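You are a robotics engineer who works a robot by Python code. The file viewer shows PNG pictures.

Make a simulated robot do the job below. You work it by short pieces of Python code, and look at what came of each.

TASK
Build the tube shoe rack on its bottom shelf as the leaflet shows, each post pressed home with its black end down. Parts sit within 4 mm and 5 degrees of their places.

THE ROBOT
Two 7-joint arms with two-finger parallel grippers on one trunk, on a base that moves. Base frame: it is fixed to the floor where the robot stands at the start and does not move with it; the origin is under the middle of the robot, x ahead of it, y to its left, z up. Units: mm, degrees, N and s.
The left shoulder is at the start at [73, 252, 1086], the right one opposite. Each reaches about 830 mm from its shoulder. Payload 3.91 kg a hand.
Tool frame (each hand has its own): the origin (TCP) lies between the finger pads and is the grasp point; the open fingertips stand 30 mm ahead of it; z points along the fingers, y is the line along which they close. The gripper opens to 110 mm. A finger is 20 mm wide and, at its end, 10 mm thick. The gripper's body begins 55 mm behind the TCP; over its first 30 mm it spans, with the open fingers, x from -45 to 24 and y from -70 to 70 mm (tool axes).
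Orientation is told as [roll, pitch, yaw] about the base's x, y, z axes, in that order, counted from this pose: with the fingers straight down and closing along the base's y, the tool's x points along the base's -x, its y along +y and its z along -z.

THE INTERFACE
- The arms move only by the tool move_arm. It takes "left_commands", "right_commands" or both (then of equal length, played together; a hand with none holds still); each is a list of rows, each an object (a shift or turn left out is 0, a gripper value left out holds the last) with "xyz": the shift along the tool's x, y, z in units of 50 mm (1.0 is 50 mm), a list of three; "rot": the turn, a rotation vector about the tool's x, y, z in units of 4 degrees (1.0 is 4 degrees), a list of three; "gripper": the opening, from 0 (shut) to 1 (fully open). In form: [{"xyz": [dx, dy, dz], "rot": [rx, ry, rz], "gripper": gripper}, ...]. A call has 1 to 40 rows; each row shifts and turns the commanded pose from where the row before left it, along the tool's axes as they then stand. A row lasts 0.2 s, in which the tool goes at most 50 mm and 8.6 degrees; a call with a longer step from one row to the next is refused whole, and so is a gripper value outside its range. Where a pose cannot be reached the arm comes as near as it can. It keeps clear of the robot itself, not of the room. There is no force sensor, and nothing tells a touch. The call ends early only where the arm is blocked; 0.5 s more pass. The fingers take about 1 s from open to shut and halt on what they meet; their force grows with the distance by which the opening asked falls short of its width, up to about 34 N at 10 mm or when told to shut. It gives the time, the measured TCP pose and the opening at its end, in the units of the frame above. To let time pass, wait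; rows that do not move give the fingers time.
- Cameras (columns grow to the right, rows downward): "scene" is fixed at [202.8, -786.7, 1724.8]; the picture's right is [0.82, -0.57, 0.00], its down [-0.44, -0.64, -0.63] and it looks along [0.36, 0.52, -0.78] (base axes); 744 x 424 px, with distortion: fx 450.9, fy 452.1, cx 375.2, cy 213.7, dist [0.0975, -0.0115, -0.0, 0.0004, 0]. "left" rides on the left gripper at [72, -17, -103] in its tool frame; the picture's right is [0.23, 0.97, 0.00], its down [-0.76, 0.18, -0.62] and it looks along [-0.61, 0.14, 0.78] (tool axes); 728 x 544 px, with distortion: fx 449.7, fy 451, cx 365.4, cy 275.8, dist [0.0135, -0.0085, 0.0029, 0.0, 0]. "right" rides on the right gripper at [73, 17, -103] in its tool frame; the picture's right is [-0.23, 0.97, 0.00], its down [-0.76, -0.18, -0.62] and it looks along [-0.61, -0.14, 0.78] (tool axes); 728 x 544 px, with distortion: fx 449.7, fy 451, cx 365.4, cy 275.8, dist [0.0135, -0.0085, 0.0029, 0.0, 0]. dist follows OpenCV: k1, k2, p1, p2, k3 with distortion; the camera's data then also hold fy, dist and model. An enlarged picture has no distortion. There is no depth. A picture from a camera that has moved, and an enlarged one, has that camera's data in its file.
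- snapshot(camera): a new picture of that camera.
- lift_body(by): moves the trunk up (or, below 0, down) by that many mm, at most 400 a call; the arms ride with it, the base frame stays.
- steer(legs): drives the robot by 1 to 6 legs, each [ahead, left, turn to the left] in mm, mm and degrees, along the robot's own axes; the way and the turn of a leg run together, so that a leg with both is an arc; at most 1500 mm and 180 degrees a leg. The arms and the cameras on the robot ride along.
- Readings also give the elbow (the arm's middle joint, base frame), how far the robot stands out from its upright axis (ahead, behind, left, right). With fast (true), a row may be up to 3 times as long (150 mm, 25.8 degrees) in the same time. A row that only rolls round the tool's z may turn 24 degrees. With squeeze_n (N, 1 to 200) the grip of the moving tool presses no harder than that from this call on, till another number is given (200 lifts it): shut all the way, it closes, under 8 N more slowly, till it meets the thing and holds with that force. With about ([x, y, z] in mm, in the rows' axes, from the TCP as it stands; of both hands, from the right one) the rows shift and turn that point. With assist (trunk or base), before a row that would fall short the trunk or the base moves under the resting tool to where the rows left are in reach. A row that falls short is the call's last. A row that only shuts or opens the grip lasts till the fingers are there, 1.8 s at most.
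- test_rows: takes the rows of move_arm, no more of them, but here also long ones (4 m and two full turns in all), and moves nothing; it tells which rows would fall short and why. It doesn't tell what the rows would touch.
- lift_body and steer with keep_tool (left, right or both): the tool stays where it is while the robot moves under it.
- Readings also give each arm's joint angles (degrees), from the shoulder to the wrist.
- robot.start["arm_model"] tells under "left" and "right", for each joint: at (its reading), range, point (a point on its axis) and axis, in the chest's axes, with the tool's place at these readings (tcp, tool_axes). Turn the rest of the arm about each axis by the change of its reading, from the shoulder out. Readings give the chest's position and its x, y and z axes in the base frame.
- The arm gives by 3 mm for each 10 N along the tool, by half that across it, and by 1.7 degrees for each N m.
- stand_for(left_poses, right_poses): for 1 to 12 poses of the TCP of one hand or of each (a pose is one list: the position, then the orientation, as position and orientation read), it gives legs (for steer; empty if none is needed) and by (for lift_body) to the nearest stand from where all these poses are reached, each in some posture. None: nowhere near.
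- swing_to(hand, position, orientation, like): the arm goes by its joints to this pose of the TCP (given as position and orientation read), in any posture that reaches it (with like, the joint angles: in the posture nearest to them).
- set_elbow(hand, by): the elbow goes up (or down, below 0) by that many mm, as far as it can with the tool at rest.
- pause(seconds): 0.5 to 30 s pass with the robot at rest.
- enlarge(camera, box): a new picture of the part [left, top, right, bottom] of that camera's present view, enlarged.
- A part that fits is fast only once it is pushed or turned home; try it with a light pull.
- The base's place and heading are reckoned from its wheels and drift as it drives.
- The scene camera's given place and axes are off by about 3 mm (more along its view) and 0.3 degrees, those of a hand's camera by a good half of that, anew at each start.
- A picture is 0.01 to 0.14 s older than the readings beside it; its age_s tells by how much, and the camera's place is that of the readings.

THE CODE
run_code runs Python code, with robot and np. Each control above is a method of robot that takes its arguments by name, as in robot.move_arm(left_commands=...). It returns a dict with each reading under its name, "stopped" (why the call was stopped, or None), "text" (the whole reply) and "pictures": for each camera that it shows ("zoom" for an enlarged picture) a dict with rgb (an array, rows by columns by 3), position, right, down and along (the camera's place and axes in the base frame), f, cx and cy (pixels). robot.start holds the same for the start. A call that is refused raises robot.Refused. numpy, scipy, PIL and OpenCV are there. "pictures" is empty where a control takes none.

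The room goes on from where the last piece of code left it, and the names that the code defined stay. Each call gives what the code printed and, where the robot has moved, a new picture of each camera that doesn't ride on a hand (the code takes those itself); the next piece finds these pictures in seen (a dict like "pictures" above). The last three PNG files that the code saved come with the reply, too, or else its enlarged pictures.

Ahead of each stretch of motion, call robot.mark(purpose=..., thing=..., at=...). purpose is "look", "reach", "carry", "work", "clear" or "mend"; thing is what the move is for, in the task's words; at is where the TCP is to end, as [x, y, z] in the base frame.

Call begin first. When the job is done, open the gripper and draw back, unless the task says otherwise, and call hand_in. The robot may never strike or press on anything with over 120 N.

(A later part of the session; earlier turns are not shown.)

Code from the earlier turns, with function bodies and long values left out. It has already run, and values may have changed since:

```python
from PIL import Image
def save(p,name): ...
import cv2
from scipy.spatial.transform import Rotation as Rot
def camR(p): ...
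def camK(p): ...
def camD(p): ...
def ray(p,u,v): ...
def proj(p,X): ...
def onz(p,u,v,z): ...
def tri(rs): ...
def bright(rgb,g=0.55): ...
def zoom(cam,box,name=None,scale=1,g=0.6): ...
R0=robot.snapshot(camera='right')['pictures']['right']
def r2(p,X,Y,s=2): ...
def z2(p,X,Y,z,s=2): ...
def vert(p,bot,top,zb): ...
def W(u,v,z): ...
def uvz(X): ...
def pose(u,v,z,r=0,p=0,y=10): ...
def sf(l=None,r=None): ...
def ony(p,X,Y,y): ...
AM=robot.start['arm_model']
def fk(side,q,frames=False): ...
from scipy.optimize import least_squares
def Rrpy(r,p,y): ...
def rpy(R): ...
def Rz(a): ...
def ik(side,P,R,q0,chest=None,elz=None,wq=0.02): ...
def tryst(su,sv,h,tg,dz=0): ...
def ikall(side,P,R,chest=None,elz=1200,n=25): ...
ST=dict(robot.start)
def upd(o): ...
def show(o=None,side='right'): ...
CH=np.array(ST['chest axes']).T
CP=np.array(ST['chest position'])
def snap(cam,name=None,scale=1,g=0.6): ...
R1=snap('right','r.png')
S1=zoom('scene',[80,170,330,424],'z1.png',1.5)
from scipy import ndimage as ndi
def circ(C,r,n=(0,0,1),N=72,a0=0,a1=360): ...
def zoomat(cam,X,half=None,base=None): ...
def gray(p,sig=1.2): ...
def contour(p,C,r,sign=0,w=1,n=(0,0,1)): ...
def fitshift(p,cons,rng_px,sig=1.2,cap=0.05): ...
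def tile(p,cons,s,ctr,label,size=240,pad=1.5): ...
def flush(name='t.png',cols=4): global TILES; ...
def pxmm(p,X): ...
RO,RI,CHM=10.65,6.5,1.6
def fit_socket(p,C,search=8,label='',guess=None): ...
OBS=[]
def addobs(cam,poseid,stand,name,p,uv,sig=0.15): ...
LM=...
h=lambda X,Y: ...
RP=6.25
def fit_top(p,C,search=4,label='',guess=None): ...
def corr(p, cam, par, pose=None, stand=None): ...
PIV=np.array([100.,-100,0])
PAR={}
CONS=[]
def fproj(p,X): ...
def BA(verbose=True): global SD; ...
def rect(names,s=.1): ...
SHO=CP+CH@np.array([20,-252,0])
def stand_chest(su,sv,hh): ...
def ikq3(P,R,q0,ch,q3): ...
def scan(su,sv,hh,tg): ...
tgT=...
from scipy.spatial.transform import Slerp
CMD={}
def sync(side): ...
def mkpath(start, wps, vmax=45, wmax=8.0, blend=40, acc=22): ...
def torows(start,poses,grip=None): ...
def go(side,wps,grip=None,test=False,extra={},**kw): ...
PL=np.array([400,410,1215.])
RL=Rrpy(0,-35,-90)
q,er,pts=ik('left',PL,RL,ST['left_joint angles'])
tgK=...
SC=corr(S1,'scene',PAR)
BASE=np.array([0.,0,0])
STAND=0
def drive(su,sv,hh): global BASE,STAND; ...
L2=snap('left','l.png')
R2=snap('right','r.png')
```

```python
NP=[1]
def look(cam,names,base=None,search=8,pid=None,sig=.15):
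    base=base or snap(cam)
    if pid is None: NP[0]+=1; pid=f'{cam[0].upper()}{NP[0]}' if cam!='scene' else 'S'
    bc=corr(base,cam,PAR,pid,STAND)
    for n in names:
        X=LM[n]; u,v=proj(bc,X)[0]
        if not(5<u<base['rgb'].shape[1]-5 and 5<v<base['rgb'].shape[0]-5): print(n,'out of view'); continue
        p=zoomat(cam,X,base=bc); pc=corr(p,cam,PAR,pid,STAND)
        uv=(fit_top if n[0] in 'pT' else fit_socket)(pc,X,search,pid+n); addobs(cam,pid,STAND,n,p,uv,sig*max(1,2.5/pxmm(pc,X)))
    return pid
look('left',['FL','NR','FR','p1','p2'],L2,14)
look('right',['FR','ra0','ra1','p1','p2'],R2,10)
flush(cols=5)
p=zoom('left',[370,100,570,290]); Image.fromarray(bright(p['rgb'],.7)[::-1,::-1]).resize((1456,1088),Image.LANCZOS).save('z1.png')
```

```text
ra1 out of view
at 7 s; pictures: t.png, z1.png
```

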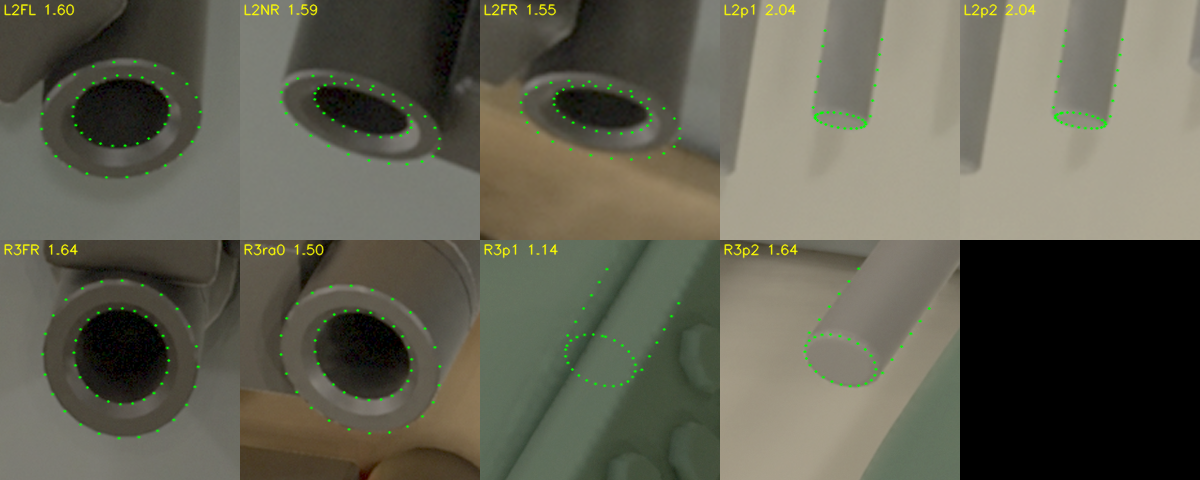

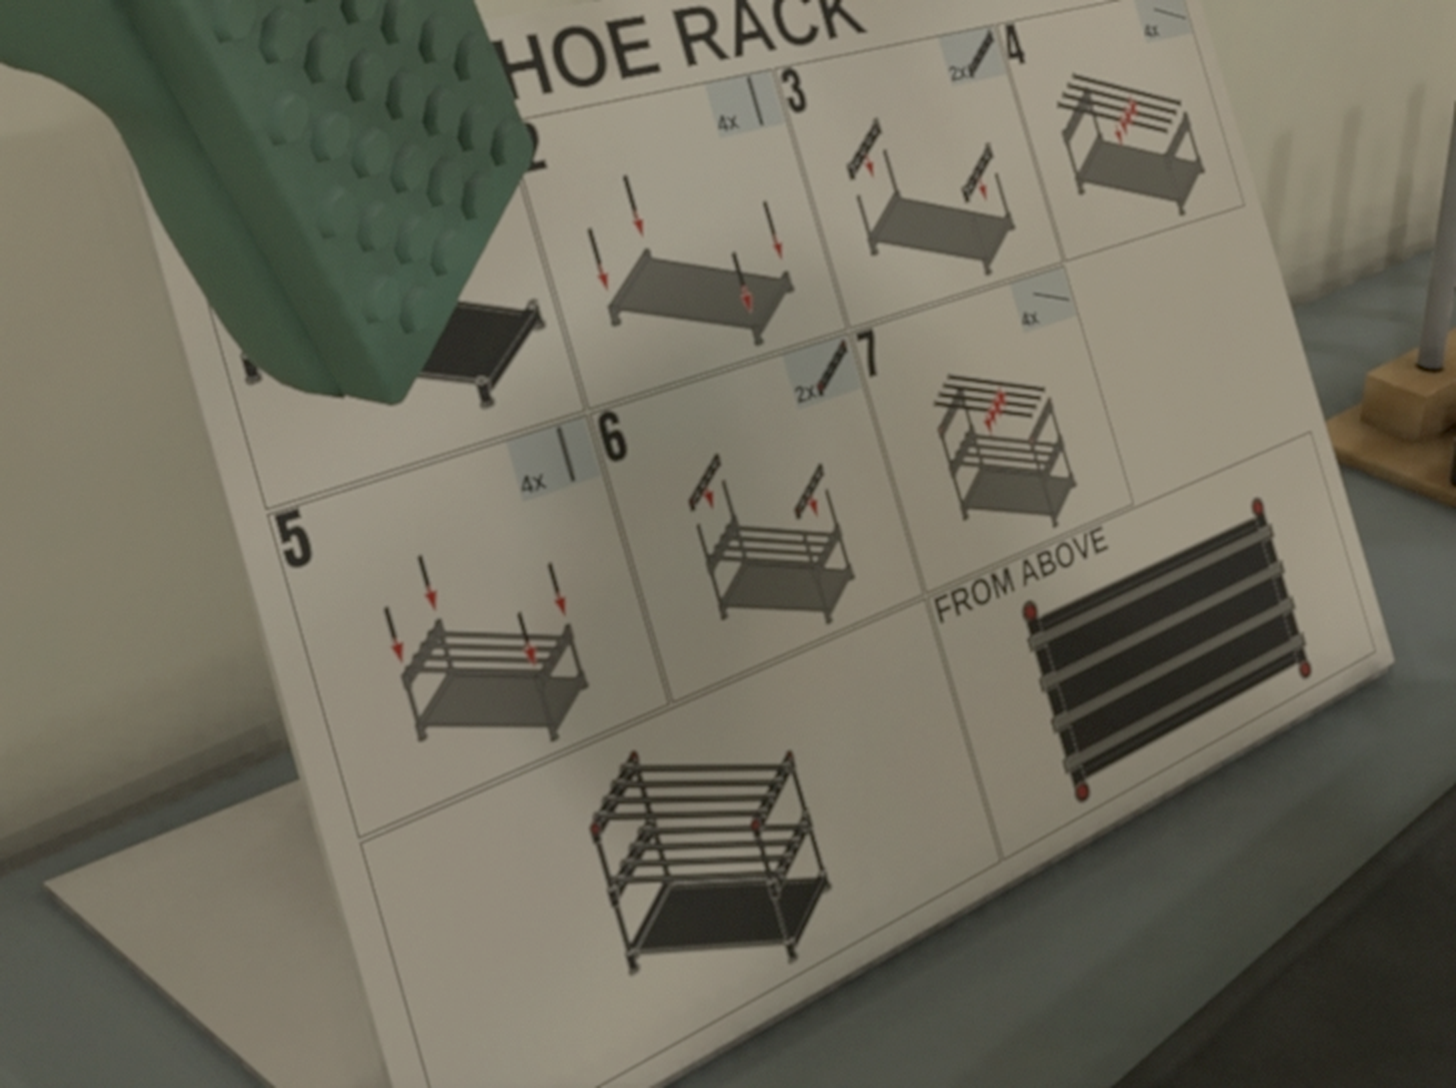

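```python
def drop(pid,*names):
    OBS[:]=[o for o in OBS if not(o['pose']==pid and (not names or o['name'] in names))]
drop('R3','p1')
def fit_socket(p,C,search=8,label='',guess=None):
    C=np.array(C,float); d=C-p['position']; dz=-d[2];d[2]=0; obl=np.degrees(np.arctan2(np.linalg.norm(d),dz)); d/=np.linalg.norm(d)
    inner=contour(p,C-[0,0,CHM],RI,1,1)
    if obl>42:
        m=circ(C,RI)[1]@d>-0.3; inner=(inner[0][m],inner[1][m],1,1)
    cons=[contour(p,C,RO,0,.7),inner]
    c0=proj(p,C)[0]; s0=np.zeros(2) if guess is None else np.array(guess)-c0
    cons=[(u+s0,n,sg,w) for u,n,sg,w in cons]
    s,q=fitshift(p,cons,search*pxmm(p,C)); tile(p,cons,s,c0+s0+s,f'{label} {q:.2f}'); return c0+s0+s
for o in OBS:
    if o['pose']=='L2' and o['name'] in('NR','FR'): o['sig']=.5
BA()
def toarm(X,st=None):
    x=PAR.get(('stand',STAND if st is None else st),np.zeros(3)); return Rz(-x[2])@(np.array(X,float)-PIV-[x[0],x[1],0])+PIV
def dyaw(): return -PAR.get(('stand',STAND),np.zeros(3))[2]
for n in('p1','FL','NL'): print(n,LM[n],toarm(LM[n]),SD[('lm',n)])
P=toarm(LM['p1'])+[0,0,125]
robot.mark(purpose='reach',thing='post',at=[float(x) for x in toarm(LM['p1'])-[0,0,40]])
o=upd(robot.swing_to(hand='right',position=[float(x) for x in P],orientation=[0,0,20.],like=[125,62,-112,76,100,-85,45]))
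CMD['right']=(P,Rrpy(0,0,20)); show(); print(np.array(ST['right_position'])-P); show(side='left')
R4=snap('right','r.png')
```

```text
chi2 46.8 dof 101 bad []
('cam', 'scene') [-0.14  0.13  0.29  3.19  0.53  0.6 ] [0.05 0.06 0.07 1.37 1.24 0.93]
('cam', 'left') [-0.09  0.04  0.1   0.76 -2.06  1.03] [0.06 0.06 0.07 0.82 0.93 0.74]
('cam', 'right') [ 0.02  0.01 -0.02  1.01  1.2  -1.67] [0.1  0.09 0.08 1.01 0.99 0.91]
('stand', 1) [-1.58  0.49 -0.41] [0.9  0.91 0.08]
p1 [ 853.85 -152.08  927.64] [ 855.78 -147.19  927.64] [0.81 1.1  1.01]
FL [559.51 425.12 809.4 ] [557.34 427.9  809.4 ] [1.03 0.84 0.95]
NL [324.67 375.47 809.38] [322.86 376.58 809.38] [0.98 0.79 0.94]
t 12.3 stopped None | tcp [ 855.4 -145.9 1052.6] uvz [ 816.56 -293.65 1052.6 ] ori [0.0, -0.2, 20.0] grip 110.0
   q [128.9, 71.4, -106.5, 75.1, 95.3, -92.3, 15.7] elbow uvz [ 528.36 -400.46 1225.6 ] chest [162.3, 86.9, 1200.4] base [138.8, 69.0, 33.0]
[-0.38  1.29 -0.04]
t 12.3 stopped None | tcp [ 252.3  632.4 1217.4] uvz [ 359.29  578.35 1217.4 ] ori [0.3, -35.0, -57.5] grip 109.7
   q [100.3, 76.0, -45.1, 95.1, 125.7, -108.7, -55.3] elbow uvz [  67.76  629.57 1197.7 ] chest [162.3, 86.9, 1200.4] base [138.8, 69.0, 33.0]
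at 12 s; pictures: scene, r.png
```

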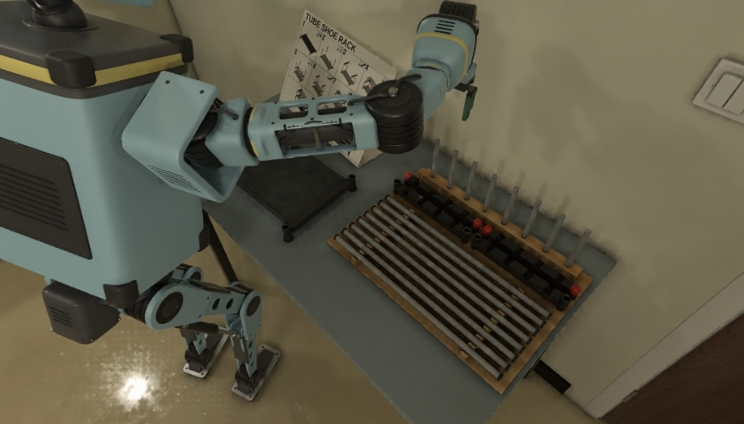

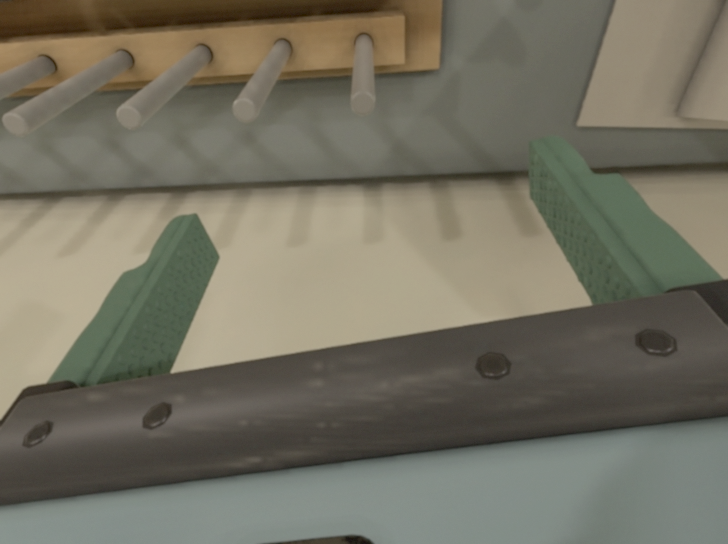

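```python
pid=look('right',['p1','p2','p3','p4'],R4,5); flush()
BA()
MOUNT=[]
def mount(p,st):
    R=Rrpy(*st['right_orientation']); MOUNT.append((R.T@(p['position']-np.array(st['right_position'])),R.T@camR(p).T))
mount(R0,robot.start); mount(R4,ST)
mount(R1,{'right_orientation':[0,.1,0],'right_position':[305.4,-306.2,1186.2]}); mount(R2,{'right_orientation':[-.1,-.1,32.7],'right_position':[561.6,-20.1,1188.1]})
for m in MOUNT: print(m[0],np.array2string(m[1][:,2],precision=4),np.array2string(m[1][:,0],precision=4))
print('cam rel cmd',CMD['right'][1].T@(R4['position']-CMD['right'][0]))
print([(k[1],v) for k,v in PAR.items() if k[0]=='pose'])
for n in('p1','FL','NL'): print(n,LM[n],toarm(LM[n]),SD[('lm',n)])
fa=zoom('right',[130,190,251,280],'z1.png',1);fb=zoom('right',[490,125,611,215],'z2.png',1)
```

```text
chi2 52.6 dof 109 bad [('S', 'p3', array([ 0.1 , -0.38]))]
('cam', 'scene') [-0.14  0.13  0.29  3.19  0.45  0.51] [0.05 0.06 0.06 1.34 1.23 0.92]
('cam', 'left') [-0.09  0.05  0.1   0.77 -1.97  0.88] [0.06 0.06 0.06 0.81 0.92 0.71]
('cam', 'right') [-0.01  0.02 -0.03  1.15  0.97 -1.53] [0.09 0.08 0.08 0.94 0.94 0.89]
('stand', 1) [-1.81  0.46 -0.42] [0.72 0.87 0.08]
[  70.23   16.48 -103.8 ] [-0.6075 -0.1422  0.7813] [-0.2267  0.9739  0.001 ]
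[  71.58   16.07 -104.35] [-0.6072 -0.1417  0.7818] [-0.2254  0.9743  0.0016]
[  70.98   18.4  -103.58] [-0.6067 -0.1429  0.7821] [-0.2288  0.9735  0.0004]
[  71.74   15.33 -102.45] [-0.6063 -0.1406  0.7827] [-0.2264  0.9741 -0.0005]
cam rel cmd [  71.85   17.42 -104.06]
[('L0', array([ 0.04, -0.07,  0.  , -0.16, -0.44, -0.  ])), ('L1', array([ 0.04,  0.06, -0.01,  0.1 , -0.16,  0.22])), ('R0', array([-0.03,  0.09,  0.05,  0.71,  0.41, -0.3 ])), ('R1', array([ 0.  , -0.06, -0.03, -0.46, -0.1 ,  0.19])), ('L2', array([-0.1 ,  0.03,  0.03,  0.17,  0.31, -0.09])), ('R3', array([ 0.02, -0.02, -0.04, -0.06,  0.04, -0.28])), ('R4', array([ 0.01,  0.  ,  0.01, -0.02, -0.2 ,  0.16]))]
p1 [ 853.77 -151.94  927.88] [ 855.94 -146.8   927.88] [0.8  1.06 0.97]
FL [559.45 425.18 809.63] [557.35 428.13 809.63] [1.   0.82 0.91]
NL [324.62 375.5  809.61] [322.89 376.7  809.61] [0.95 0.78 0.9 ]
at 12 s; pictures: t.png, z1.png, z2.png
```

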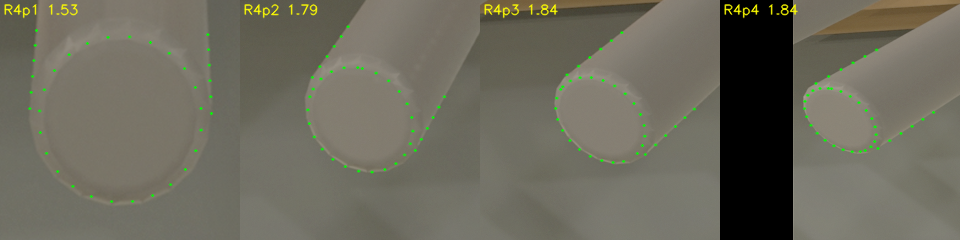

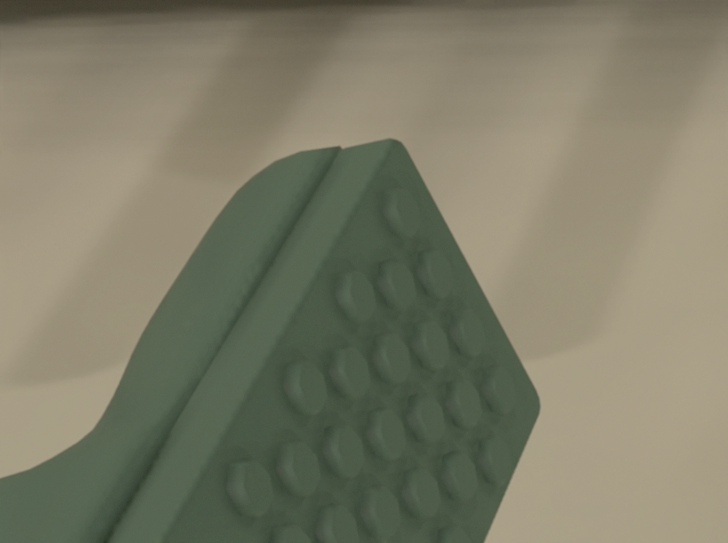

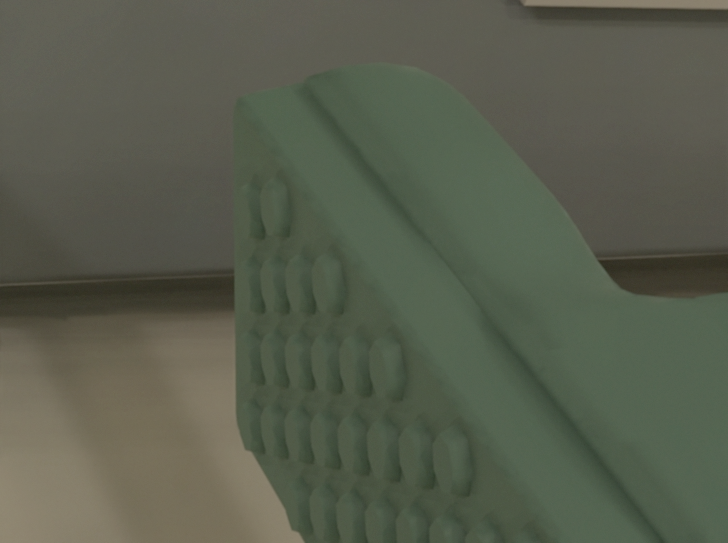

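```python
MR=Rot.from_matrix([m[1] for m in MOUNT]).mean().as_matrix(); MT=np.mean([m[0] for m in MOUNT],0)
def toolcam(p,MR_=None,MT_=None):
    q=dict(p); R=MRc if MR_ is None else MR_; q.update(position=MTc if MT_ is None else MT_,right=R[:,0],down=R[:,1],along=R[:,2]); return q
x=PAR[('cam','right')]; MTc=MT+MR@x[3:]; MRc=MR@Rot.from_rotvec(np.radians(x[:3])).as_matrix(); print(MTc)
FT=[(fa,398,136,(1,-1)),(fa,544,405,(-1,-1)),(fb,234,99,(1,1)),(fb,238,425,(-1,1))]
for p,u,v,s in FT:
    o_,d_=ray(toolcam(p),u,v); print(s,o_+d_*(30-o_[2])/d_[2],o_+d_*(55*s[1]-o_[1])/d_[1])
def res(x):
    return np.concatenate([fproj(toolcam(p,MRc,x[:3]),np.array([s[0]*x[3],s[1]*55,30]))-[u,v] for p,u,v,s in FT])
s=least_squares(res,[72,17,-103,10]); print(s.x,s.fun)
for p,u,v in[(fb,420,72),(fb,560,207),(fb,625,291),(fb,728,296),(fb,305,80)]:
    o_,d_=ray(toolcam(p,MRc,s.x[:3]),u,v); print(o_+d_*(10-o_[0])/d_[0])
```

```text
[  71.06   17.73 -105.34]
(1, -1) [  6.46 -57.39  30.  ] [  8.52 -55.    25.69]
(-1, -1) [-13.17 -57.29  30.  ] [-10.6  -55.    25.88]
(1, 1) [ 6.48 54.76 30.  ] [ 6.06 55.   30.88]
(-1, 1) [-12.84  54.87  30.  ] [-13.13  55.    30.48]
[  72.91   18.62 -102.76    9.54] [ 1.1  -0.4  -1.7  -2.21  1.22 -0.16 -0.86  2.56]
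[10.   63.24 27.67]
[10.   64.   11.49]
[10.   63.65  3.24]
[10.   66.97  1.22]
[10.   58.27 29.49]
at 12 s; pictures: none, as the robot has not moved
```

```python
MTf=s.x[:3].copy()
def truetool(p,pid):
    q=corr(p,'right',PAR,pid,STAND); R=camR(q).T@MRc.T; return q['position']-R@MTf,R
OFF=[np.zeros(3),np.eye(3)]
def calib(p,pid):
    # offset between the commanded pose (arm frame) and the pose the camera shows
    P,R=truetool(p,pid); Pa=toarm(P); Ra=Rz(dyaw())@R
    OFF[0]=CMD['right'][0]-Pa; OFF[1]=CMD['right'][1]@Ra.T
    print('offset cmd-true',OFF[0],np.degrees(Rot.from_matrix(OFF[1]).as_rotvec()),'true uvz',uvz(P),'rpy',rpy(R))
def T(X,yaw): return (toarm(X)+OFF[0],Rz(dyaw())@Rrpy(0,0,yaw))
def mark(purpose,thing,X): robot.mark(purpose=purpose,thing=thing,at=[float(x) for x in X])
def grip(val,side='right',**kw):
    o=upd(robot.move_arm(**{side+'_commands':[{'gripper':float(val)}]},**kw)); print('grip',o[side+'_grip_width'],'pos-cmd',np.array(o[side+'_position'])-CMD[side][0],o['stopped']); return o
Z=np.array([0,0,1.])
calib(R4,'R4')
g=T(LM['p1']-40*Z,19.6); mark('reach','post',g[0])
o=go('right',[(g[0]+100*Z,g[1]),g],grip=0.3,vmax=22,acc=10)
R5=snap('right','r.png')
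```

```text
offset cmd-true [-1.35 -0.46 -3.11] [-0.03  0.2  -0.08] true uvz [ 815.07 -299.46 1055.74] rpy [-0.04 -0.2  19.65]
t 14.7 stopped None | tcp [ 853.5 -146.3  885.6] uvz [ 814.62 -293.71  885.6 ] ori [0.0, -0.1, 20.0] grip 32.7
   q [108.6, 68.7, -109.9, 71.9, 96.3, -69.4, 14.9] elbow uvz [ 538.65 -387.16 1179.1 ] chest [161.1, 86.0, 1202.9] base [138.8, 69.0, 33.0]
   read-cmd [-1.09  0.96  0.83] [ 0.03 -0.09 -0.02] rows 10
["right joints allow a turn about the tool's z of: [150.0, -180.0]"]
at 15 s; pictures: scene, r.png
```

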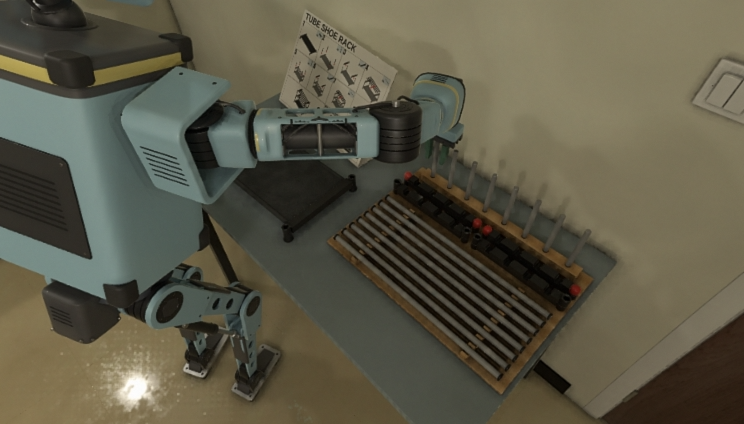

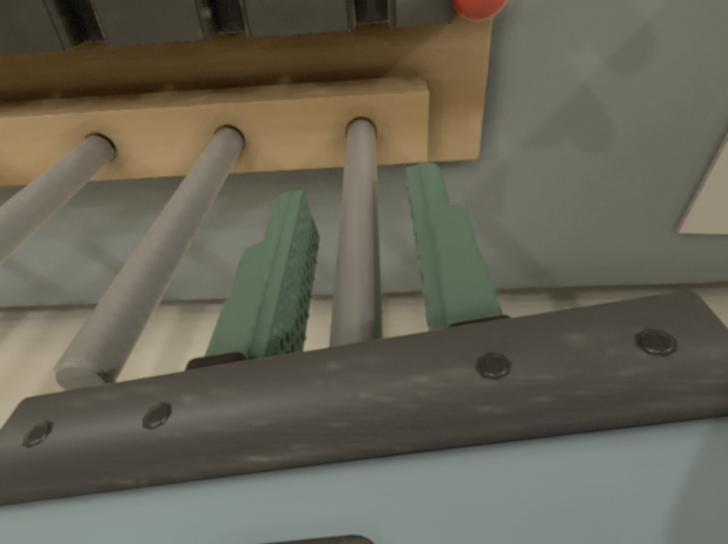

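```python
def edge_pts(G,uv,nn,rad,sign=0):
    # strongest edge along each normal; returns offset and strength
    ts=np.arange(-rad,rad+.01,.25); q=uv[:,None,:]+ts[None,:,None]*nn[:,None,:]
    pr=ndi.map_coordinates(G,[q[...,1],q[...,0]],order=1,mode='nearest'); g=np.gradient(pr,.25,axis=1)
    g=np.abs(g) if np.isscalar(sign) and sign==0 else g*sign
    k=g.argmax(1); return ts[k],g.max(1)
def sil(pc,A,B,r,n=30):
    # the two silhouette lines of a cylinder from A to B
    A=np.array(A,float);B=np.array(B,float); ax=(B-A)/np.linalg.norm(B-A); w=pc['position']-A; w-=ax*(w@ax); D=np.linalg.norm(w); w/=D; sd=np.cross(ax,w); out=[]
    for sg in(-1,1):
        off=r*(w*r/D+sg*sd*np.sqrt(1-(r/D)**2)); P=A+np.linspace(0,1,n)[:,None]*(B-A)+off; uv=proj(pc,P)
        t=uv[-1]-uv[0];t/=np.linalg.norm(t); nn=np.array([t[1],-t[0]])
        if nn@(uv[0]-proj(pc,A)[0])<0: nn=-nn
        out.append((uv,np.tile(nn,(n,1))))
    return out
def tc(p): return toolcam(p,MRc,MTf)
def overlay(p,pts,name,scale=1.5,crop=None,g=.55):
    im=cv2.resize(bright(p['rgb'],g),None,fx=scale,fy=scale,interpolation=cv2.INTER_CUBIC)
    for q in np.vstack(pts):
        x,y=(q+.5)*scale-.5
        if abs(x)<1e4 and abs(y)<1e4: cv2.circle(im,(int(round(x*16)),int(round(y*16))),14,(0,255,0),-1,cv2.LINE_AA,4)
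    if crop is not None: im=im[crop[1]:crop[3],crop[0]:crop[2]]
    Image.fromarray(im).save(name)
p=zoom('right',[220,110,500,330]); pc=tc(p)
ss=sil(pc,[0,0,-5],[0,0,90],RP); G=gray(p,1.0)
for uv,nn in ss:
    t,g_=edge_pts(G,uv,nn,14); print(np.round(t[::3],1))
print(pxmm(pc,[0,0,40]))
overlay(p,[s_[0] for s_ in ss],'z1.png',1.5)
```

```text
[  3.2   2.5   2.2 -14.    2.5   2.2   2.8   1.8   1.8   2. ]
[-5.8 -5.2 -5.  -5.5 -5.5 -2.8 -2.5 -2.5 -3.  -2.8]
7.013430770112026
at 15 s; pictures: z1.png
```

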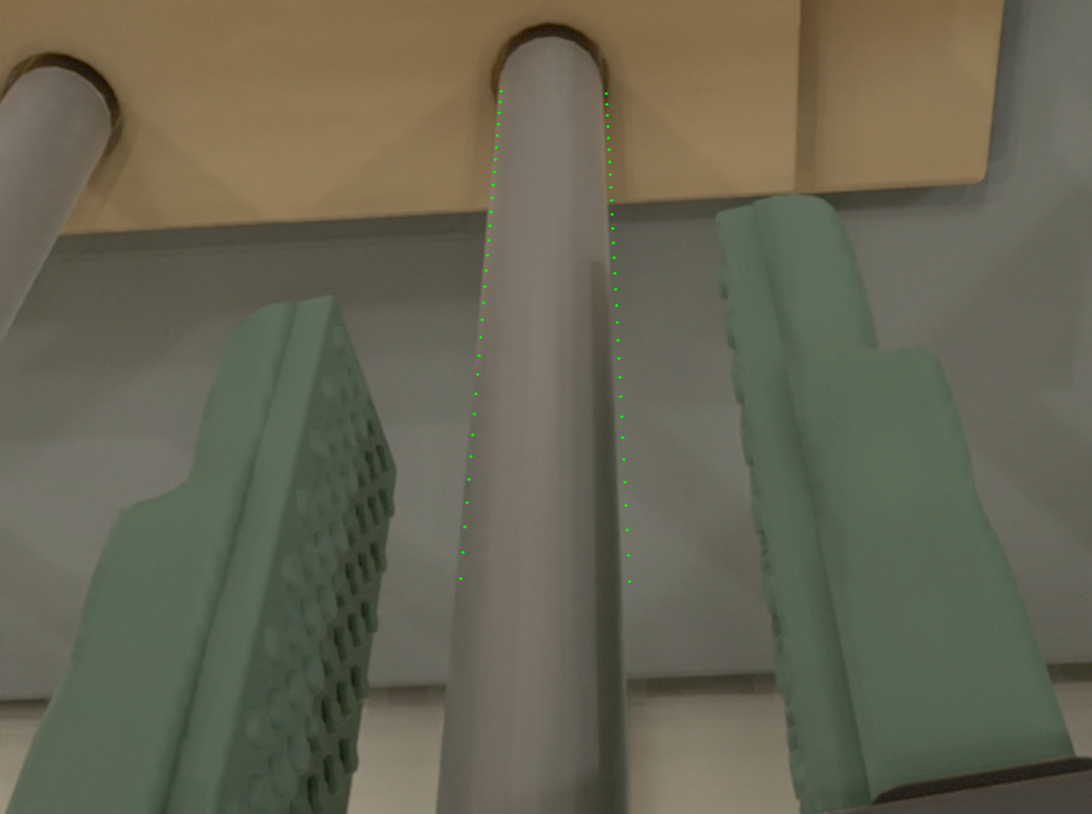

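```python
grip(0)
YAW=19.6
tgt=T(LM['FL']+(120+30)*Z,YAW); mark('carry','post',T(LM['FL']+100*Z,YAW)[0])
P,R=CMD['right']
o=go('right',[(P+95*Z,R),T(W(660,-110,985),YAW),T(LM['FL']+175*Z+W(5,-30,0),YAW),tgt],blend=40)
R6=snap('right','r.png');L6=snap('left','l.png')
```

```text
grip 11.1 pos-cmd [-1.09  0.76  0.83] None
t 19.6 stopped None | tcp [556.2 428.2 957.9] uvz [622.67 324.03 957.9 ] ori [0.0, -0.1, 20.0] grip 11.1
   q [110.3, -7.5, -100.7, 54.5, 96.3, -81.4, 74.3] elbow uvz [ 562.3    25.59 1189.3 ] chest [161.1, 85.9, 1203.1] base [138.8, 69.0, 33.0]
   read-cmd [0.2  0.53 1.38] [ 0.03 -0.09 -0.02] rows 20
["right joints allow a turn about the tool's z of: [100.0, -240.0]"]
at 20 s; pictures: scene, r.png, l.png
```

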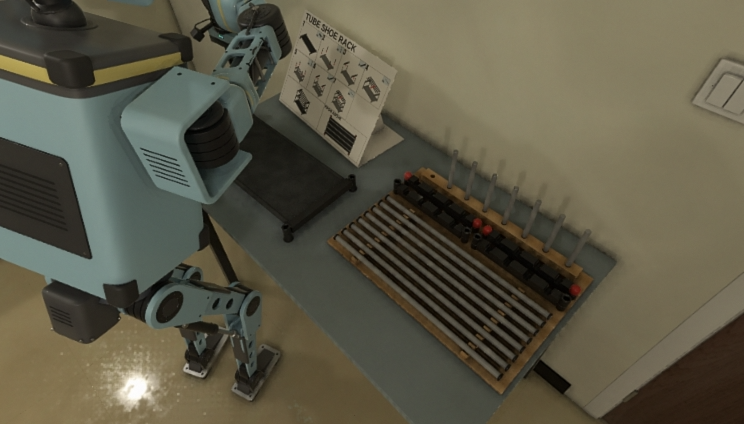

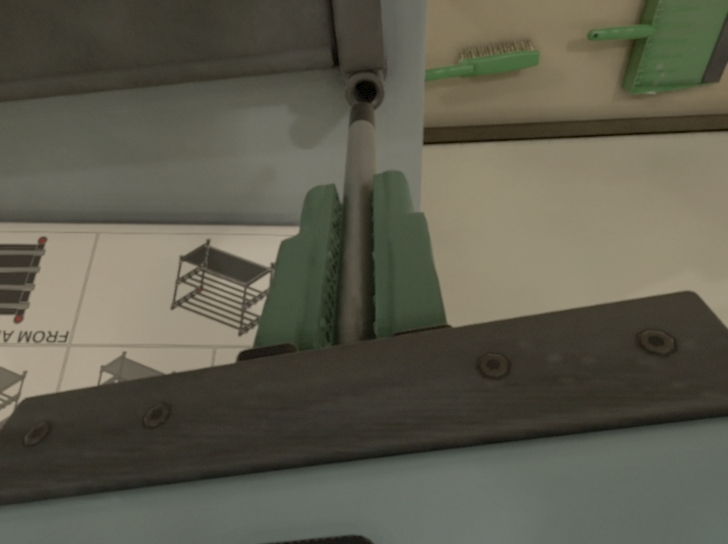

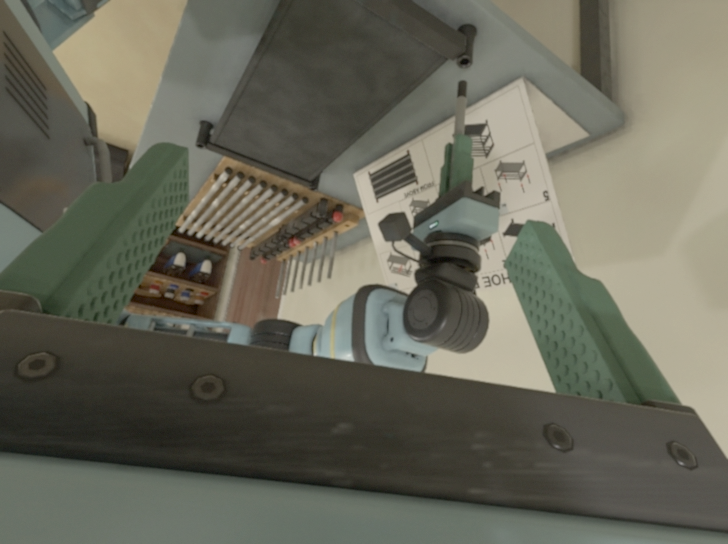

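```python
RP=6.2
pidR=look('right',['FL'],R6,4); pidL=look('left',['FL','NR'],L6,4); 
for o_ in OBS:
    if o_['pose']==pidL and o_['name']=='NR': o_['sig']=.5
BA(); calib(R6,pidR)
def fit_tip(pc,C,ax=Z,search=3,label='',L=18):
    C=np.array(C,float); ax=np.array(ax,float)
    cons=[(uv,nn,0,.5) for uv,nn in sil(pc,C+1.5*ax,C+L*ax,RP,16)]
    w=pc['position']-C; w-=ax*(w@ax); w/=np.linalg.norm(w)
    uv,nn,_,_=contour(pc,C+.5*ax,RP-.2,n=ax); m=circ(C,RP,ax)[1]@w>.25; cons.append((uv[m],nn[m],0,1.0))
    c0=proj(pc,C)[0]; s,q=fitshift(pc,cons,search*pxmm(pc,C),cap=.03); tile(pc,cons,s,c0+s,f'{label} {q:.2f}',pad=1.3); return c0+s
Pt,Rt=truetool(R6,pidR); tip=Pt+Rt@[0,0,120]
rs=[]
for cam,base,pid in(('right',R6,pidR),('left',L6,pidL)):
    p=zoomat(cam,tip-8*Z,base=corr(base,cam,PAR,pid,STAND)); pc=corr(p,cam,PAR,pid,STAND)
    rs.append(ray(pc,*fit_tip(pc,tip,label=cam))); Image.fromarray(bright(p['rgb'],.5)).save(cam+'.png')
X,er=tri(rs); print('tip',X,er,'tip-socket',X-LM['FL'],'in tool',Rt.T@(X-Pt))
flush(cols=5)
```

```text
chi2 66.1 dof 115 bad [('S', 'p3', array([ 0.11, -0.37]))]
('cam', 'scene') [-0.14  0.12  0.29  2.87  0.46  0.2 ] [0.05 0.06 0.06 1.26 1.22 0.9 ]
('cam', 'left') [-0.08  0.05  0.1   1.18 -2.14  0.38] [0.05 0.05 0.05 0.75 0.91 0.68]
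('cam', 'right') [-0.01  0.07  0.01  0.24  0.76 -2.24] [0.09 0.08 0.07 0.88 0.89 0.85]
('stand', 1) [-1.88  0.2  -0.4 ] [0.7  0.79 0.07]
offset cmd-true [-1.29  0.61 -3.65] [-0.07  0.09  0.12] true uvz [624.8  319.42 960.17] rpy [ 0.03 -0.11 19.5 ]
tip [559.91 423.96 840.44] [0.20147514987720708, 0.2014751498771036] tip-socket [ 0.97 -1.34 30.67] in tool [ -0.52  -0.41 119.73]
at 20 s; pictures: right.png, left.png, t.png
```

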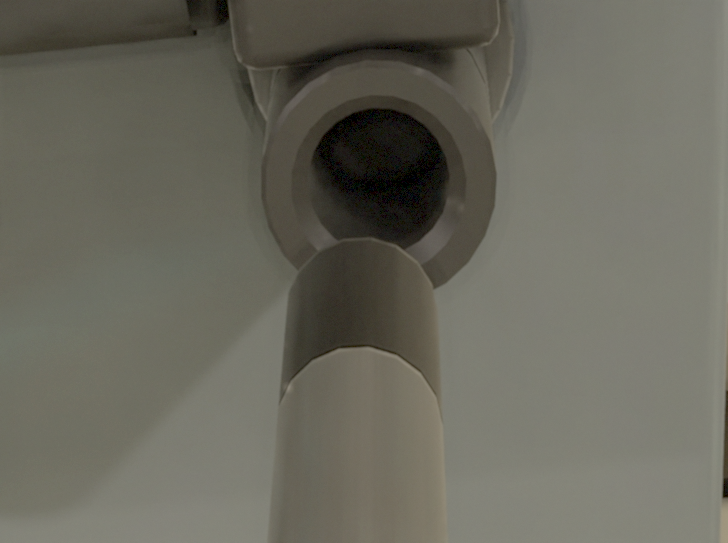

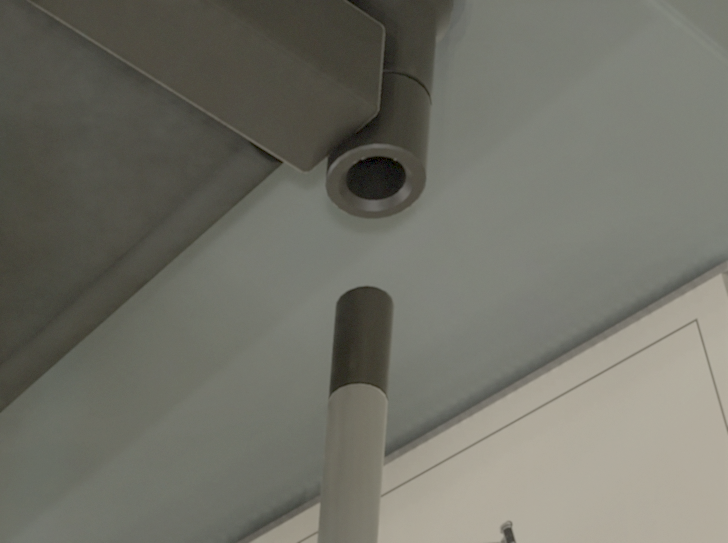

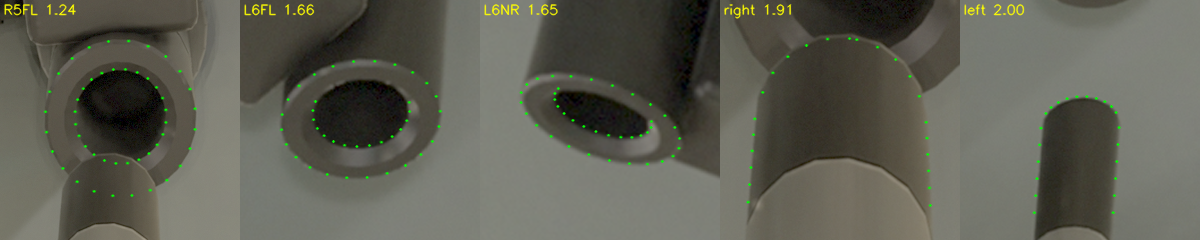

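```python
RP=6.05
def rel(d): return Rz(dyaw())@np.array(d,float)
dl=LM['FL']-X; P,R=CMD['right']; PA=P+rel([dl[0],dl[1],0]); Z0=P[2]+dl[2]   # cmd z at which the tip meets the socket top
mark('work','post',[PA[0],PA[1],Z0-22])
def at(z): return np.array([PA[0],PA[1],z])
o=go('right',[(at(Z0+12),R),(at(Z0-16),R)],vmax=10,acc=6,blend=6)
def band(cam,S,pid,guess,name=None):
    # height of the black band's upper edge above the socket top S
    base=snap(cam); p=zoomat(cam,S+5*Z,base=corr(base,cam,PAR,pid,STAND)); pc=corr(p,cam,PAR,pid,STAND)
    if name: Image.fromarray(bright(p['rgb'],.5)).save(name)
    return pc
pl=band('left',LM['FL'],pidL,14,'left.png'); pr=band('right',LM['FL'],None,14,'right.png')
```

```text
t 21.5 stopped None | tcp [554.4 429.3 910.7] uvz [621.09 325.42 910.7 ] ori [0.0, -0.2, 20.0] grip 11.1
   q [105.4, -8.8, -102.1, 51.6, 93.2, -78.1, 73.4] elbow uvz [ 556.41   29.58 1163.  ] chest [161.1, 86.0, 1203.1] base [138.8, 69.0, 33.0]
   read-cmd [-0.62  0.3   0.85] [ 0.07 -0.19 -0.02] rows 7
["right joints allow a turn about the tool's z of: [100.0, -240.0]"]
at 21 s; pictures: scene, left.png, right.png
```

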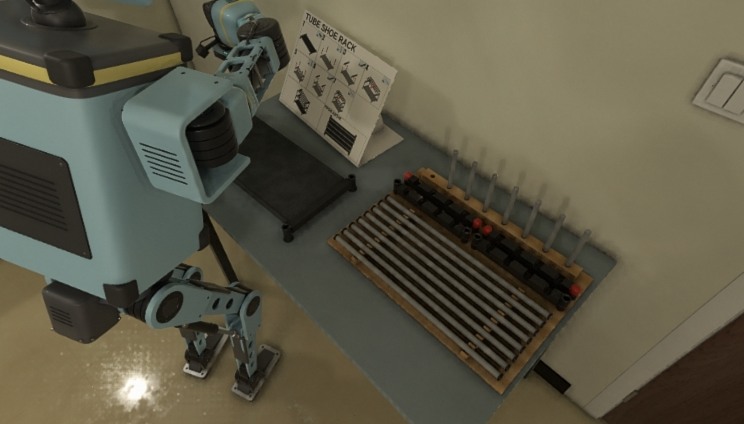

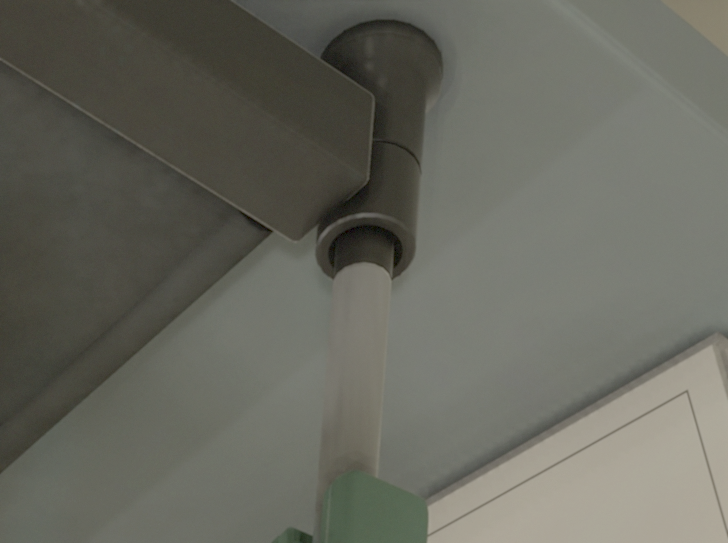

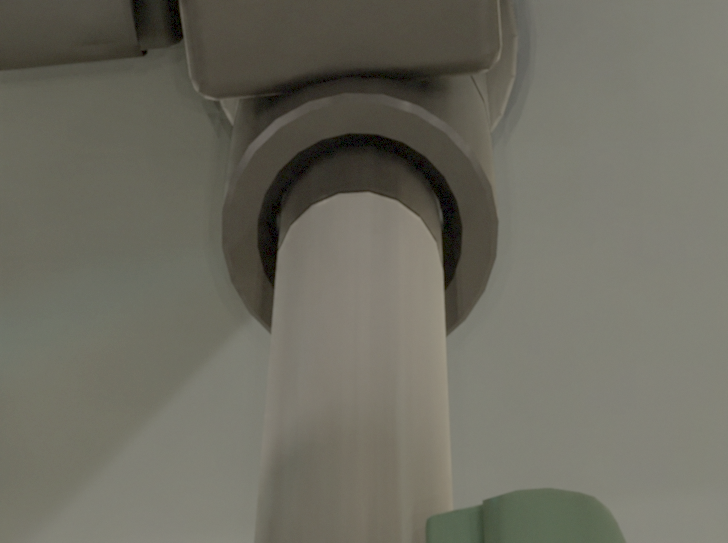

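```python
def band(cam,S,pid=None,label='',tiles=True):
    base=snap(cam); p=zoomat(cam,S+3*Z,base=corr(base,cam,PAR,pid,STAND)); pc=corr(p,cam,PAR,pid,STAND)
    w=pc['position']-S; w[2]=0; w/=np.linalg.norm(w); rad=circ(S,1)[1]; m=rad@w>-.35
    cons=[]
    for r,sg,wt in((RO,0,.7),(8.1,1,1.)):
        uv,nn,_,_=contour(pc,S,r); cons.append((uv[m],nn[m],sg,wt))
    s,q=fitshift(pc,cons,5*pxmm(pc,S)); G=gray(pc,1.0); m2=rad@w>.7
    hs=np.arange(-3,30,.1); pr=[]
    for hh in hs:
        uv=proj(pc,circ(S+hh*Z,RP)[0][m2])+s; pr.append(ndi.map_coordinates(G,uv.T[::-1],order=1,mode='nearest').mean())
    hb=hs[np.argmax(np.gradient(pr))]; uv,nn,_,_=contour(pc,S+hb*Z,RP)
    c0=proj(pc,S)[0]
    if tiles: tile(pc,cons+[(uv[m2],nn[m2],0,1)],s,c0+s,f'{label} {cam} h={hb:.1f}',size=300,pad=1.6)
    print(label,cam,'band above rim',round(hb,1),'shift mm',s/pxmm(pc,S),'q',round(q,2)); return hb,s/pxmm(pc,S)
band('left',LM['FL'],pidL,'16');band('right',LM['FL'],None,'16')
o=go('right',[(at(Z0-30),R)],vmax=5,acc=5)
band('left',LM['FL'],pidL,'30');band('right',LM['FL'],None,'30'); flush()
```

```text
16 left band above rim 7.8 shift mm [-0.26  0.17] q 1.61
16 right band above rim 6.3 shift mm [-0.39 -0.74] q 1.38
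t 22.4 stopped None | tcp [553.7 429.3 908.2] uvz [620.4  325.55 908.2 ] ori [-0.1, -0.1, 19.9] grip 11.1
   q [105.2, -9.6, -103.6, 50.0, 94.6, -77.2, 72.4] elbow uvz [ 553.17   30.77 1161.9 ] chest [159.0, 85.2, 1202.4] base [138.8, 68.9, 33.0]
   read-cmd [-1.32  0.3  12.35] [-0.06 -0.13 -0.12] rows 4
["right joints allow a turn about the tool's z of: [100.0, -240.0]"]
30 left band above rim 5.3 shift mm [-0.16  0.3 ] q 1.62
30 right band above rim 4.7 shift mm [-1.69 -0.95] q 1.35
at 22 s; pictures: scene, t.png
```

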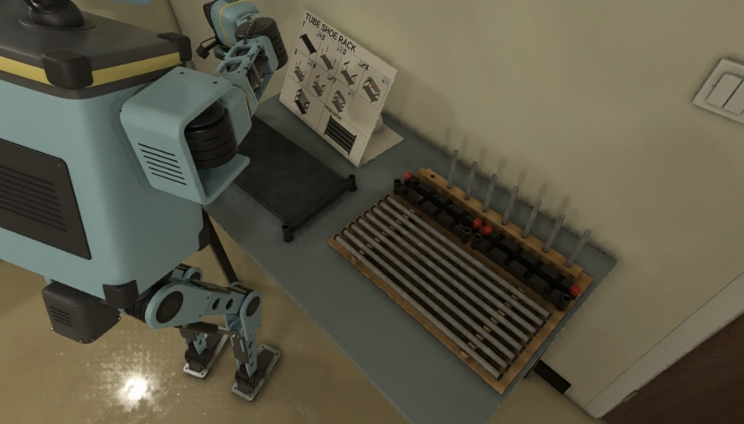

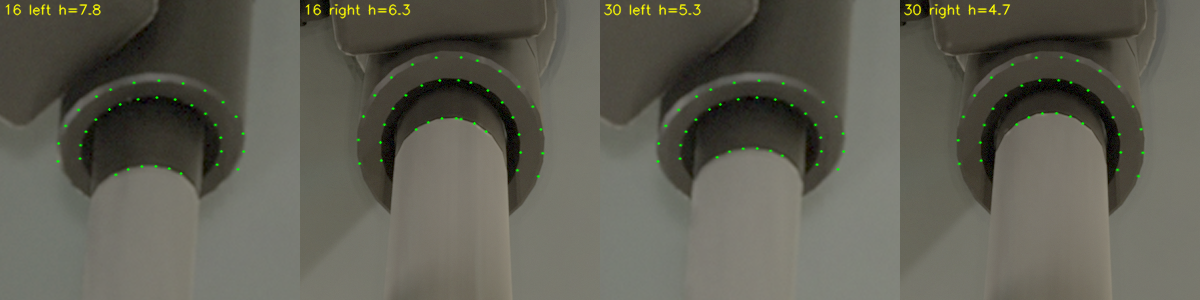

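```python
o=go('right',[(at(Z0-36),R)],vmax=4,acc=5)
band('left',LM['FL'],pidL,'36');band('right',LM['FL'],None,'36'); flush()
```

```text
t 23.2 stopped None | tcp [553.9 429.3 903.9] uvz [620.6  325.51 903.9 ] ori [0.0, -0.5, 20.1] grip 11.4
   q [104.9, -9.7, -103.7, 49.8, 94.1, -76.9, 72.4] elbow uvz [ 554.5    35.41 1159.3 ] chest [158.9, 84.9, 1202.1] base [138.8, 69.0, 33.0]
   read-cmd [-1.12  0.3  14.05] [ 0.17 -0.47  0.08] rows 2
["right joints allow a turn about the tool's z of: [100.0, -240.0]"]
36 left band above rim 5.4 shift mm [-0.07  0.22] q 1.62
36 right band above rim 4.8 shift mm [ 0.66 -1.49] q 1.36
at 23 s; pictures: scene, t.png
```

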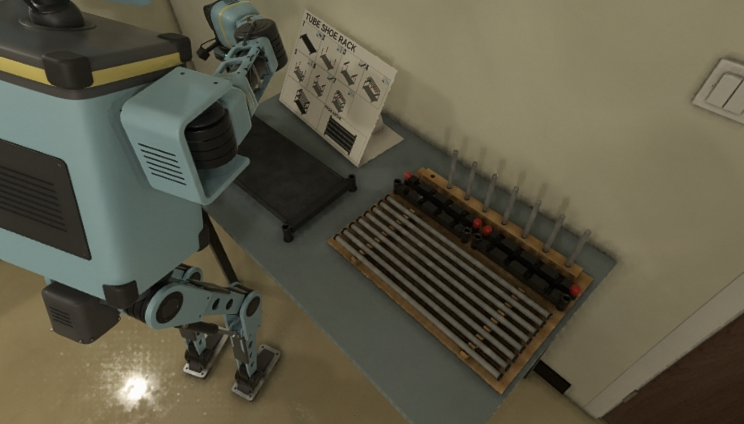

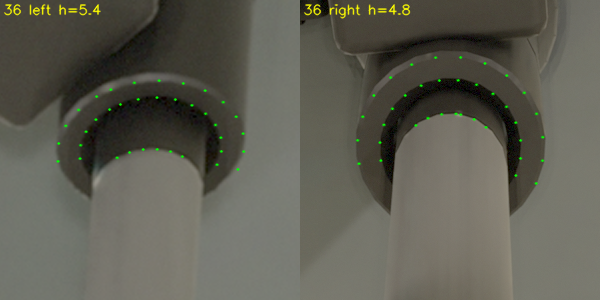

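```python
o=go('right',[(at(Z0-18),R)],vmax=8,acc=8)
band('left',LM['FL'],pidL,'pull');band('right',LM['FL'],None,'pull'); flush()
```

```text
t 24.3 stopped None | tcp [554.4 430.5 907.7] uvz [621.3  326.61 907.7 ] ori [0.6, -0.6, 20.2] grip 11.4
   q [105.5, -8.7, -103.1, 51.9, 93.7, -76.9, 73.4] elbow uvz [ 554.58   28.99 1164.7 ] chest [160.6, 86.9, 1203.5] base [138.8, 69.0, 33.0]
   read-cmd [-0.62  1.5  -0.15] [ 0.77 -0.36  0.18] rows 4
["right joints allow a turn about the tool's z of: [100.0, -240.0]"]
pull left band above rim 5.5 shift mm [1.17 2.13] q 1.63
pull right band above rim 5.0 shift mm [1.03 1.14] q 1.35
at 24 s; pictures: scene, t.png
```

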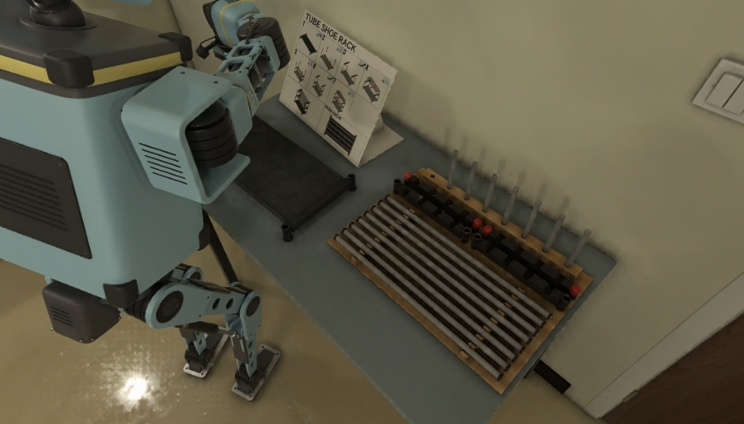

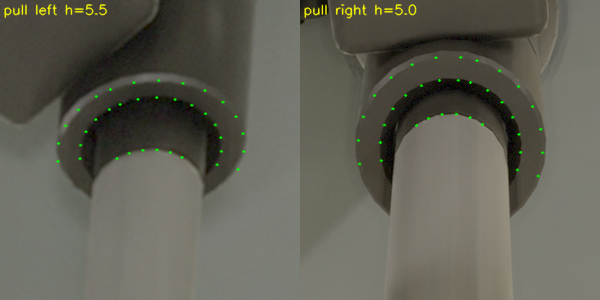

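```python
def rows_to(side,poses,grips):
    rows=torows(CMD[side],poses,grips); t=robot.test_rows(**{side+'_commands':rows})['text']
    if 'every row is in reach' not in t: raise RuntimeError(t)
    o=upd(robot.move_arm(**{side+'_commands':rows})); CMD[side]=poses[-1]
    if o['stopped']: print('STOPPED',o['text'])
    return o
def report():
    dP=np.array(ST['right_position'])-CMD['right'][0]; dR=np.degrees(Rot.from_matrix(Rrpy(*ST['right_orientation'])@CMD['right'][1].T).as_rotvec()); show(); print('   read-cmd',dP,dR)
def release(down,op=0.3):
    P,R=CMD['right']; Pn=P-down*Z
    return rows_to('right',[(Pn,R),(Pn,R)],[0,op])
mark('clear','post',at(Z0+70)); release(4)
P,R=CMD['right']; OFFP=np.array([-1.35,-0.1,-3.2]); OFF[0]=OFFP.copy()
g=T(LM['p2']-40*Z,YAW); mark('reach','post',g[0])
o=go('right',[(P+115*Z,R),T(W(700,-150,1020),YAW),(g[0]+125*Z,g[1]),(g[0]+45*Z,g[1]),g],blend=30)
def chk_post():
    p=zoom('right',[220,110,500,330]); pc=tc(p); G=gray(p,1.0); ts=[np.median(edge_pts(G,uv,nn,22)[0]) for uv,nn in sil(pc,[0,0,20],[0,0,80],RP)]
    k=pxmm(pc,[0,0,50]); print('post edges mm',np.array(ts)/k,'centre',(ts[0]-ts[1])/2/k); return (ts[0]-ts[1])/2/k
chk_post(); snap('right','r.png'); snap('left','l.png')
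```

```text
t 30.4 stopped None | tcp [ 866.7 -205.8  884.2] uvz [ 817.18 -354.6   884.2 ] ori [0.2, 0.1, 20.1] grip 33.4
   q [103.4, 71.2, -105.1, 64.4, 97.8, -69.9, 4.6] elbow uvz [ 526.23 -401.   1175.4 ] chest [159.7, 84.6, 1204.7] base [138.8, 69.0, 33.0]
   read-cmd [ 1.69  0.31 -0.7 ] [0.15 0.16 0.1 ] rows 24
["right joints allow a turn about the tool's z of: [160.0, -170.0]"]
post edges mm [ 1.07 -0.58] centre 0.8228894333479759
at 30 s; pictures: scene, r.png, l.png
```

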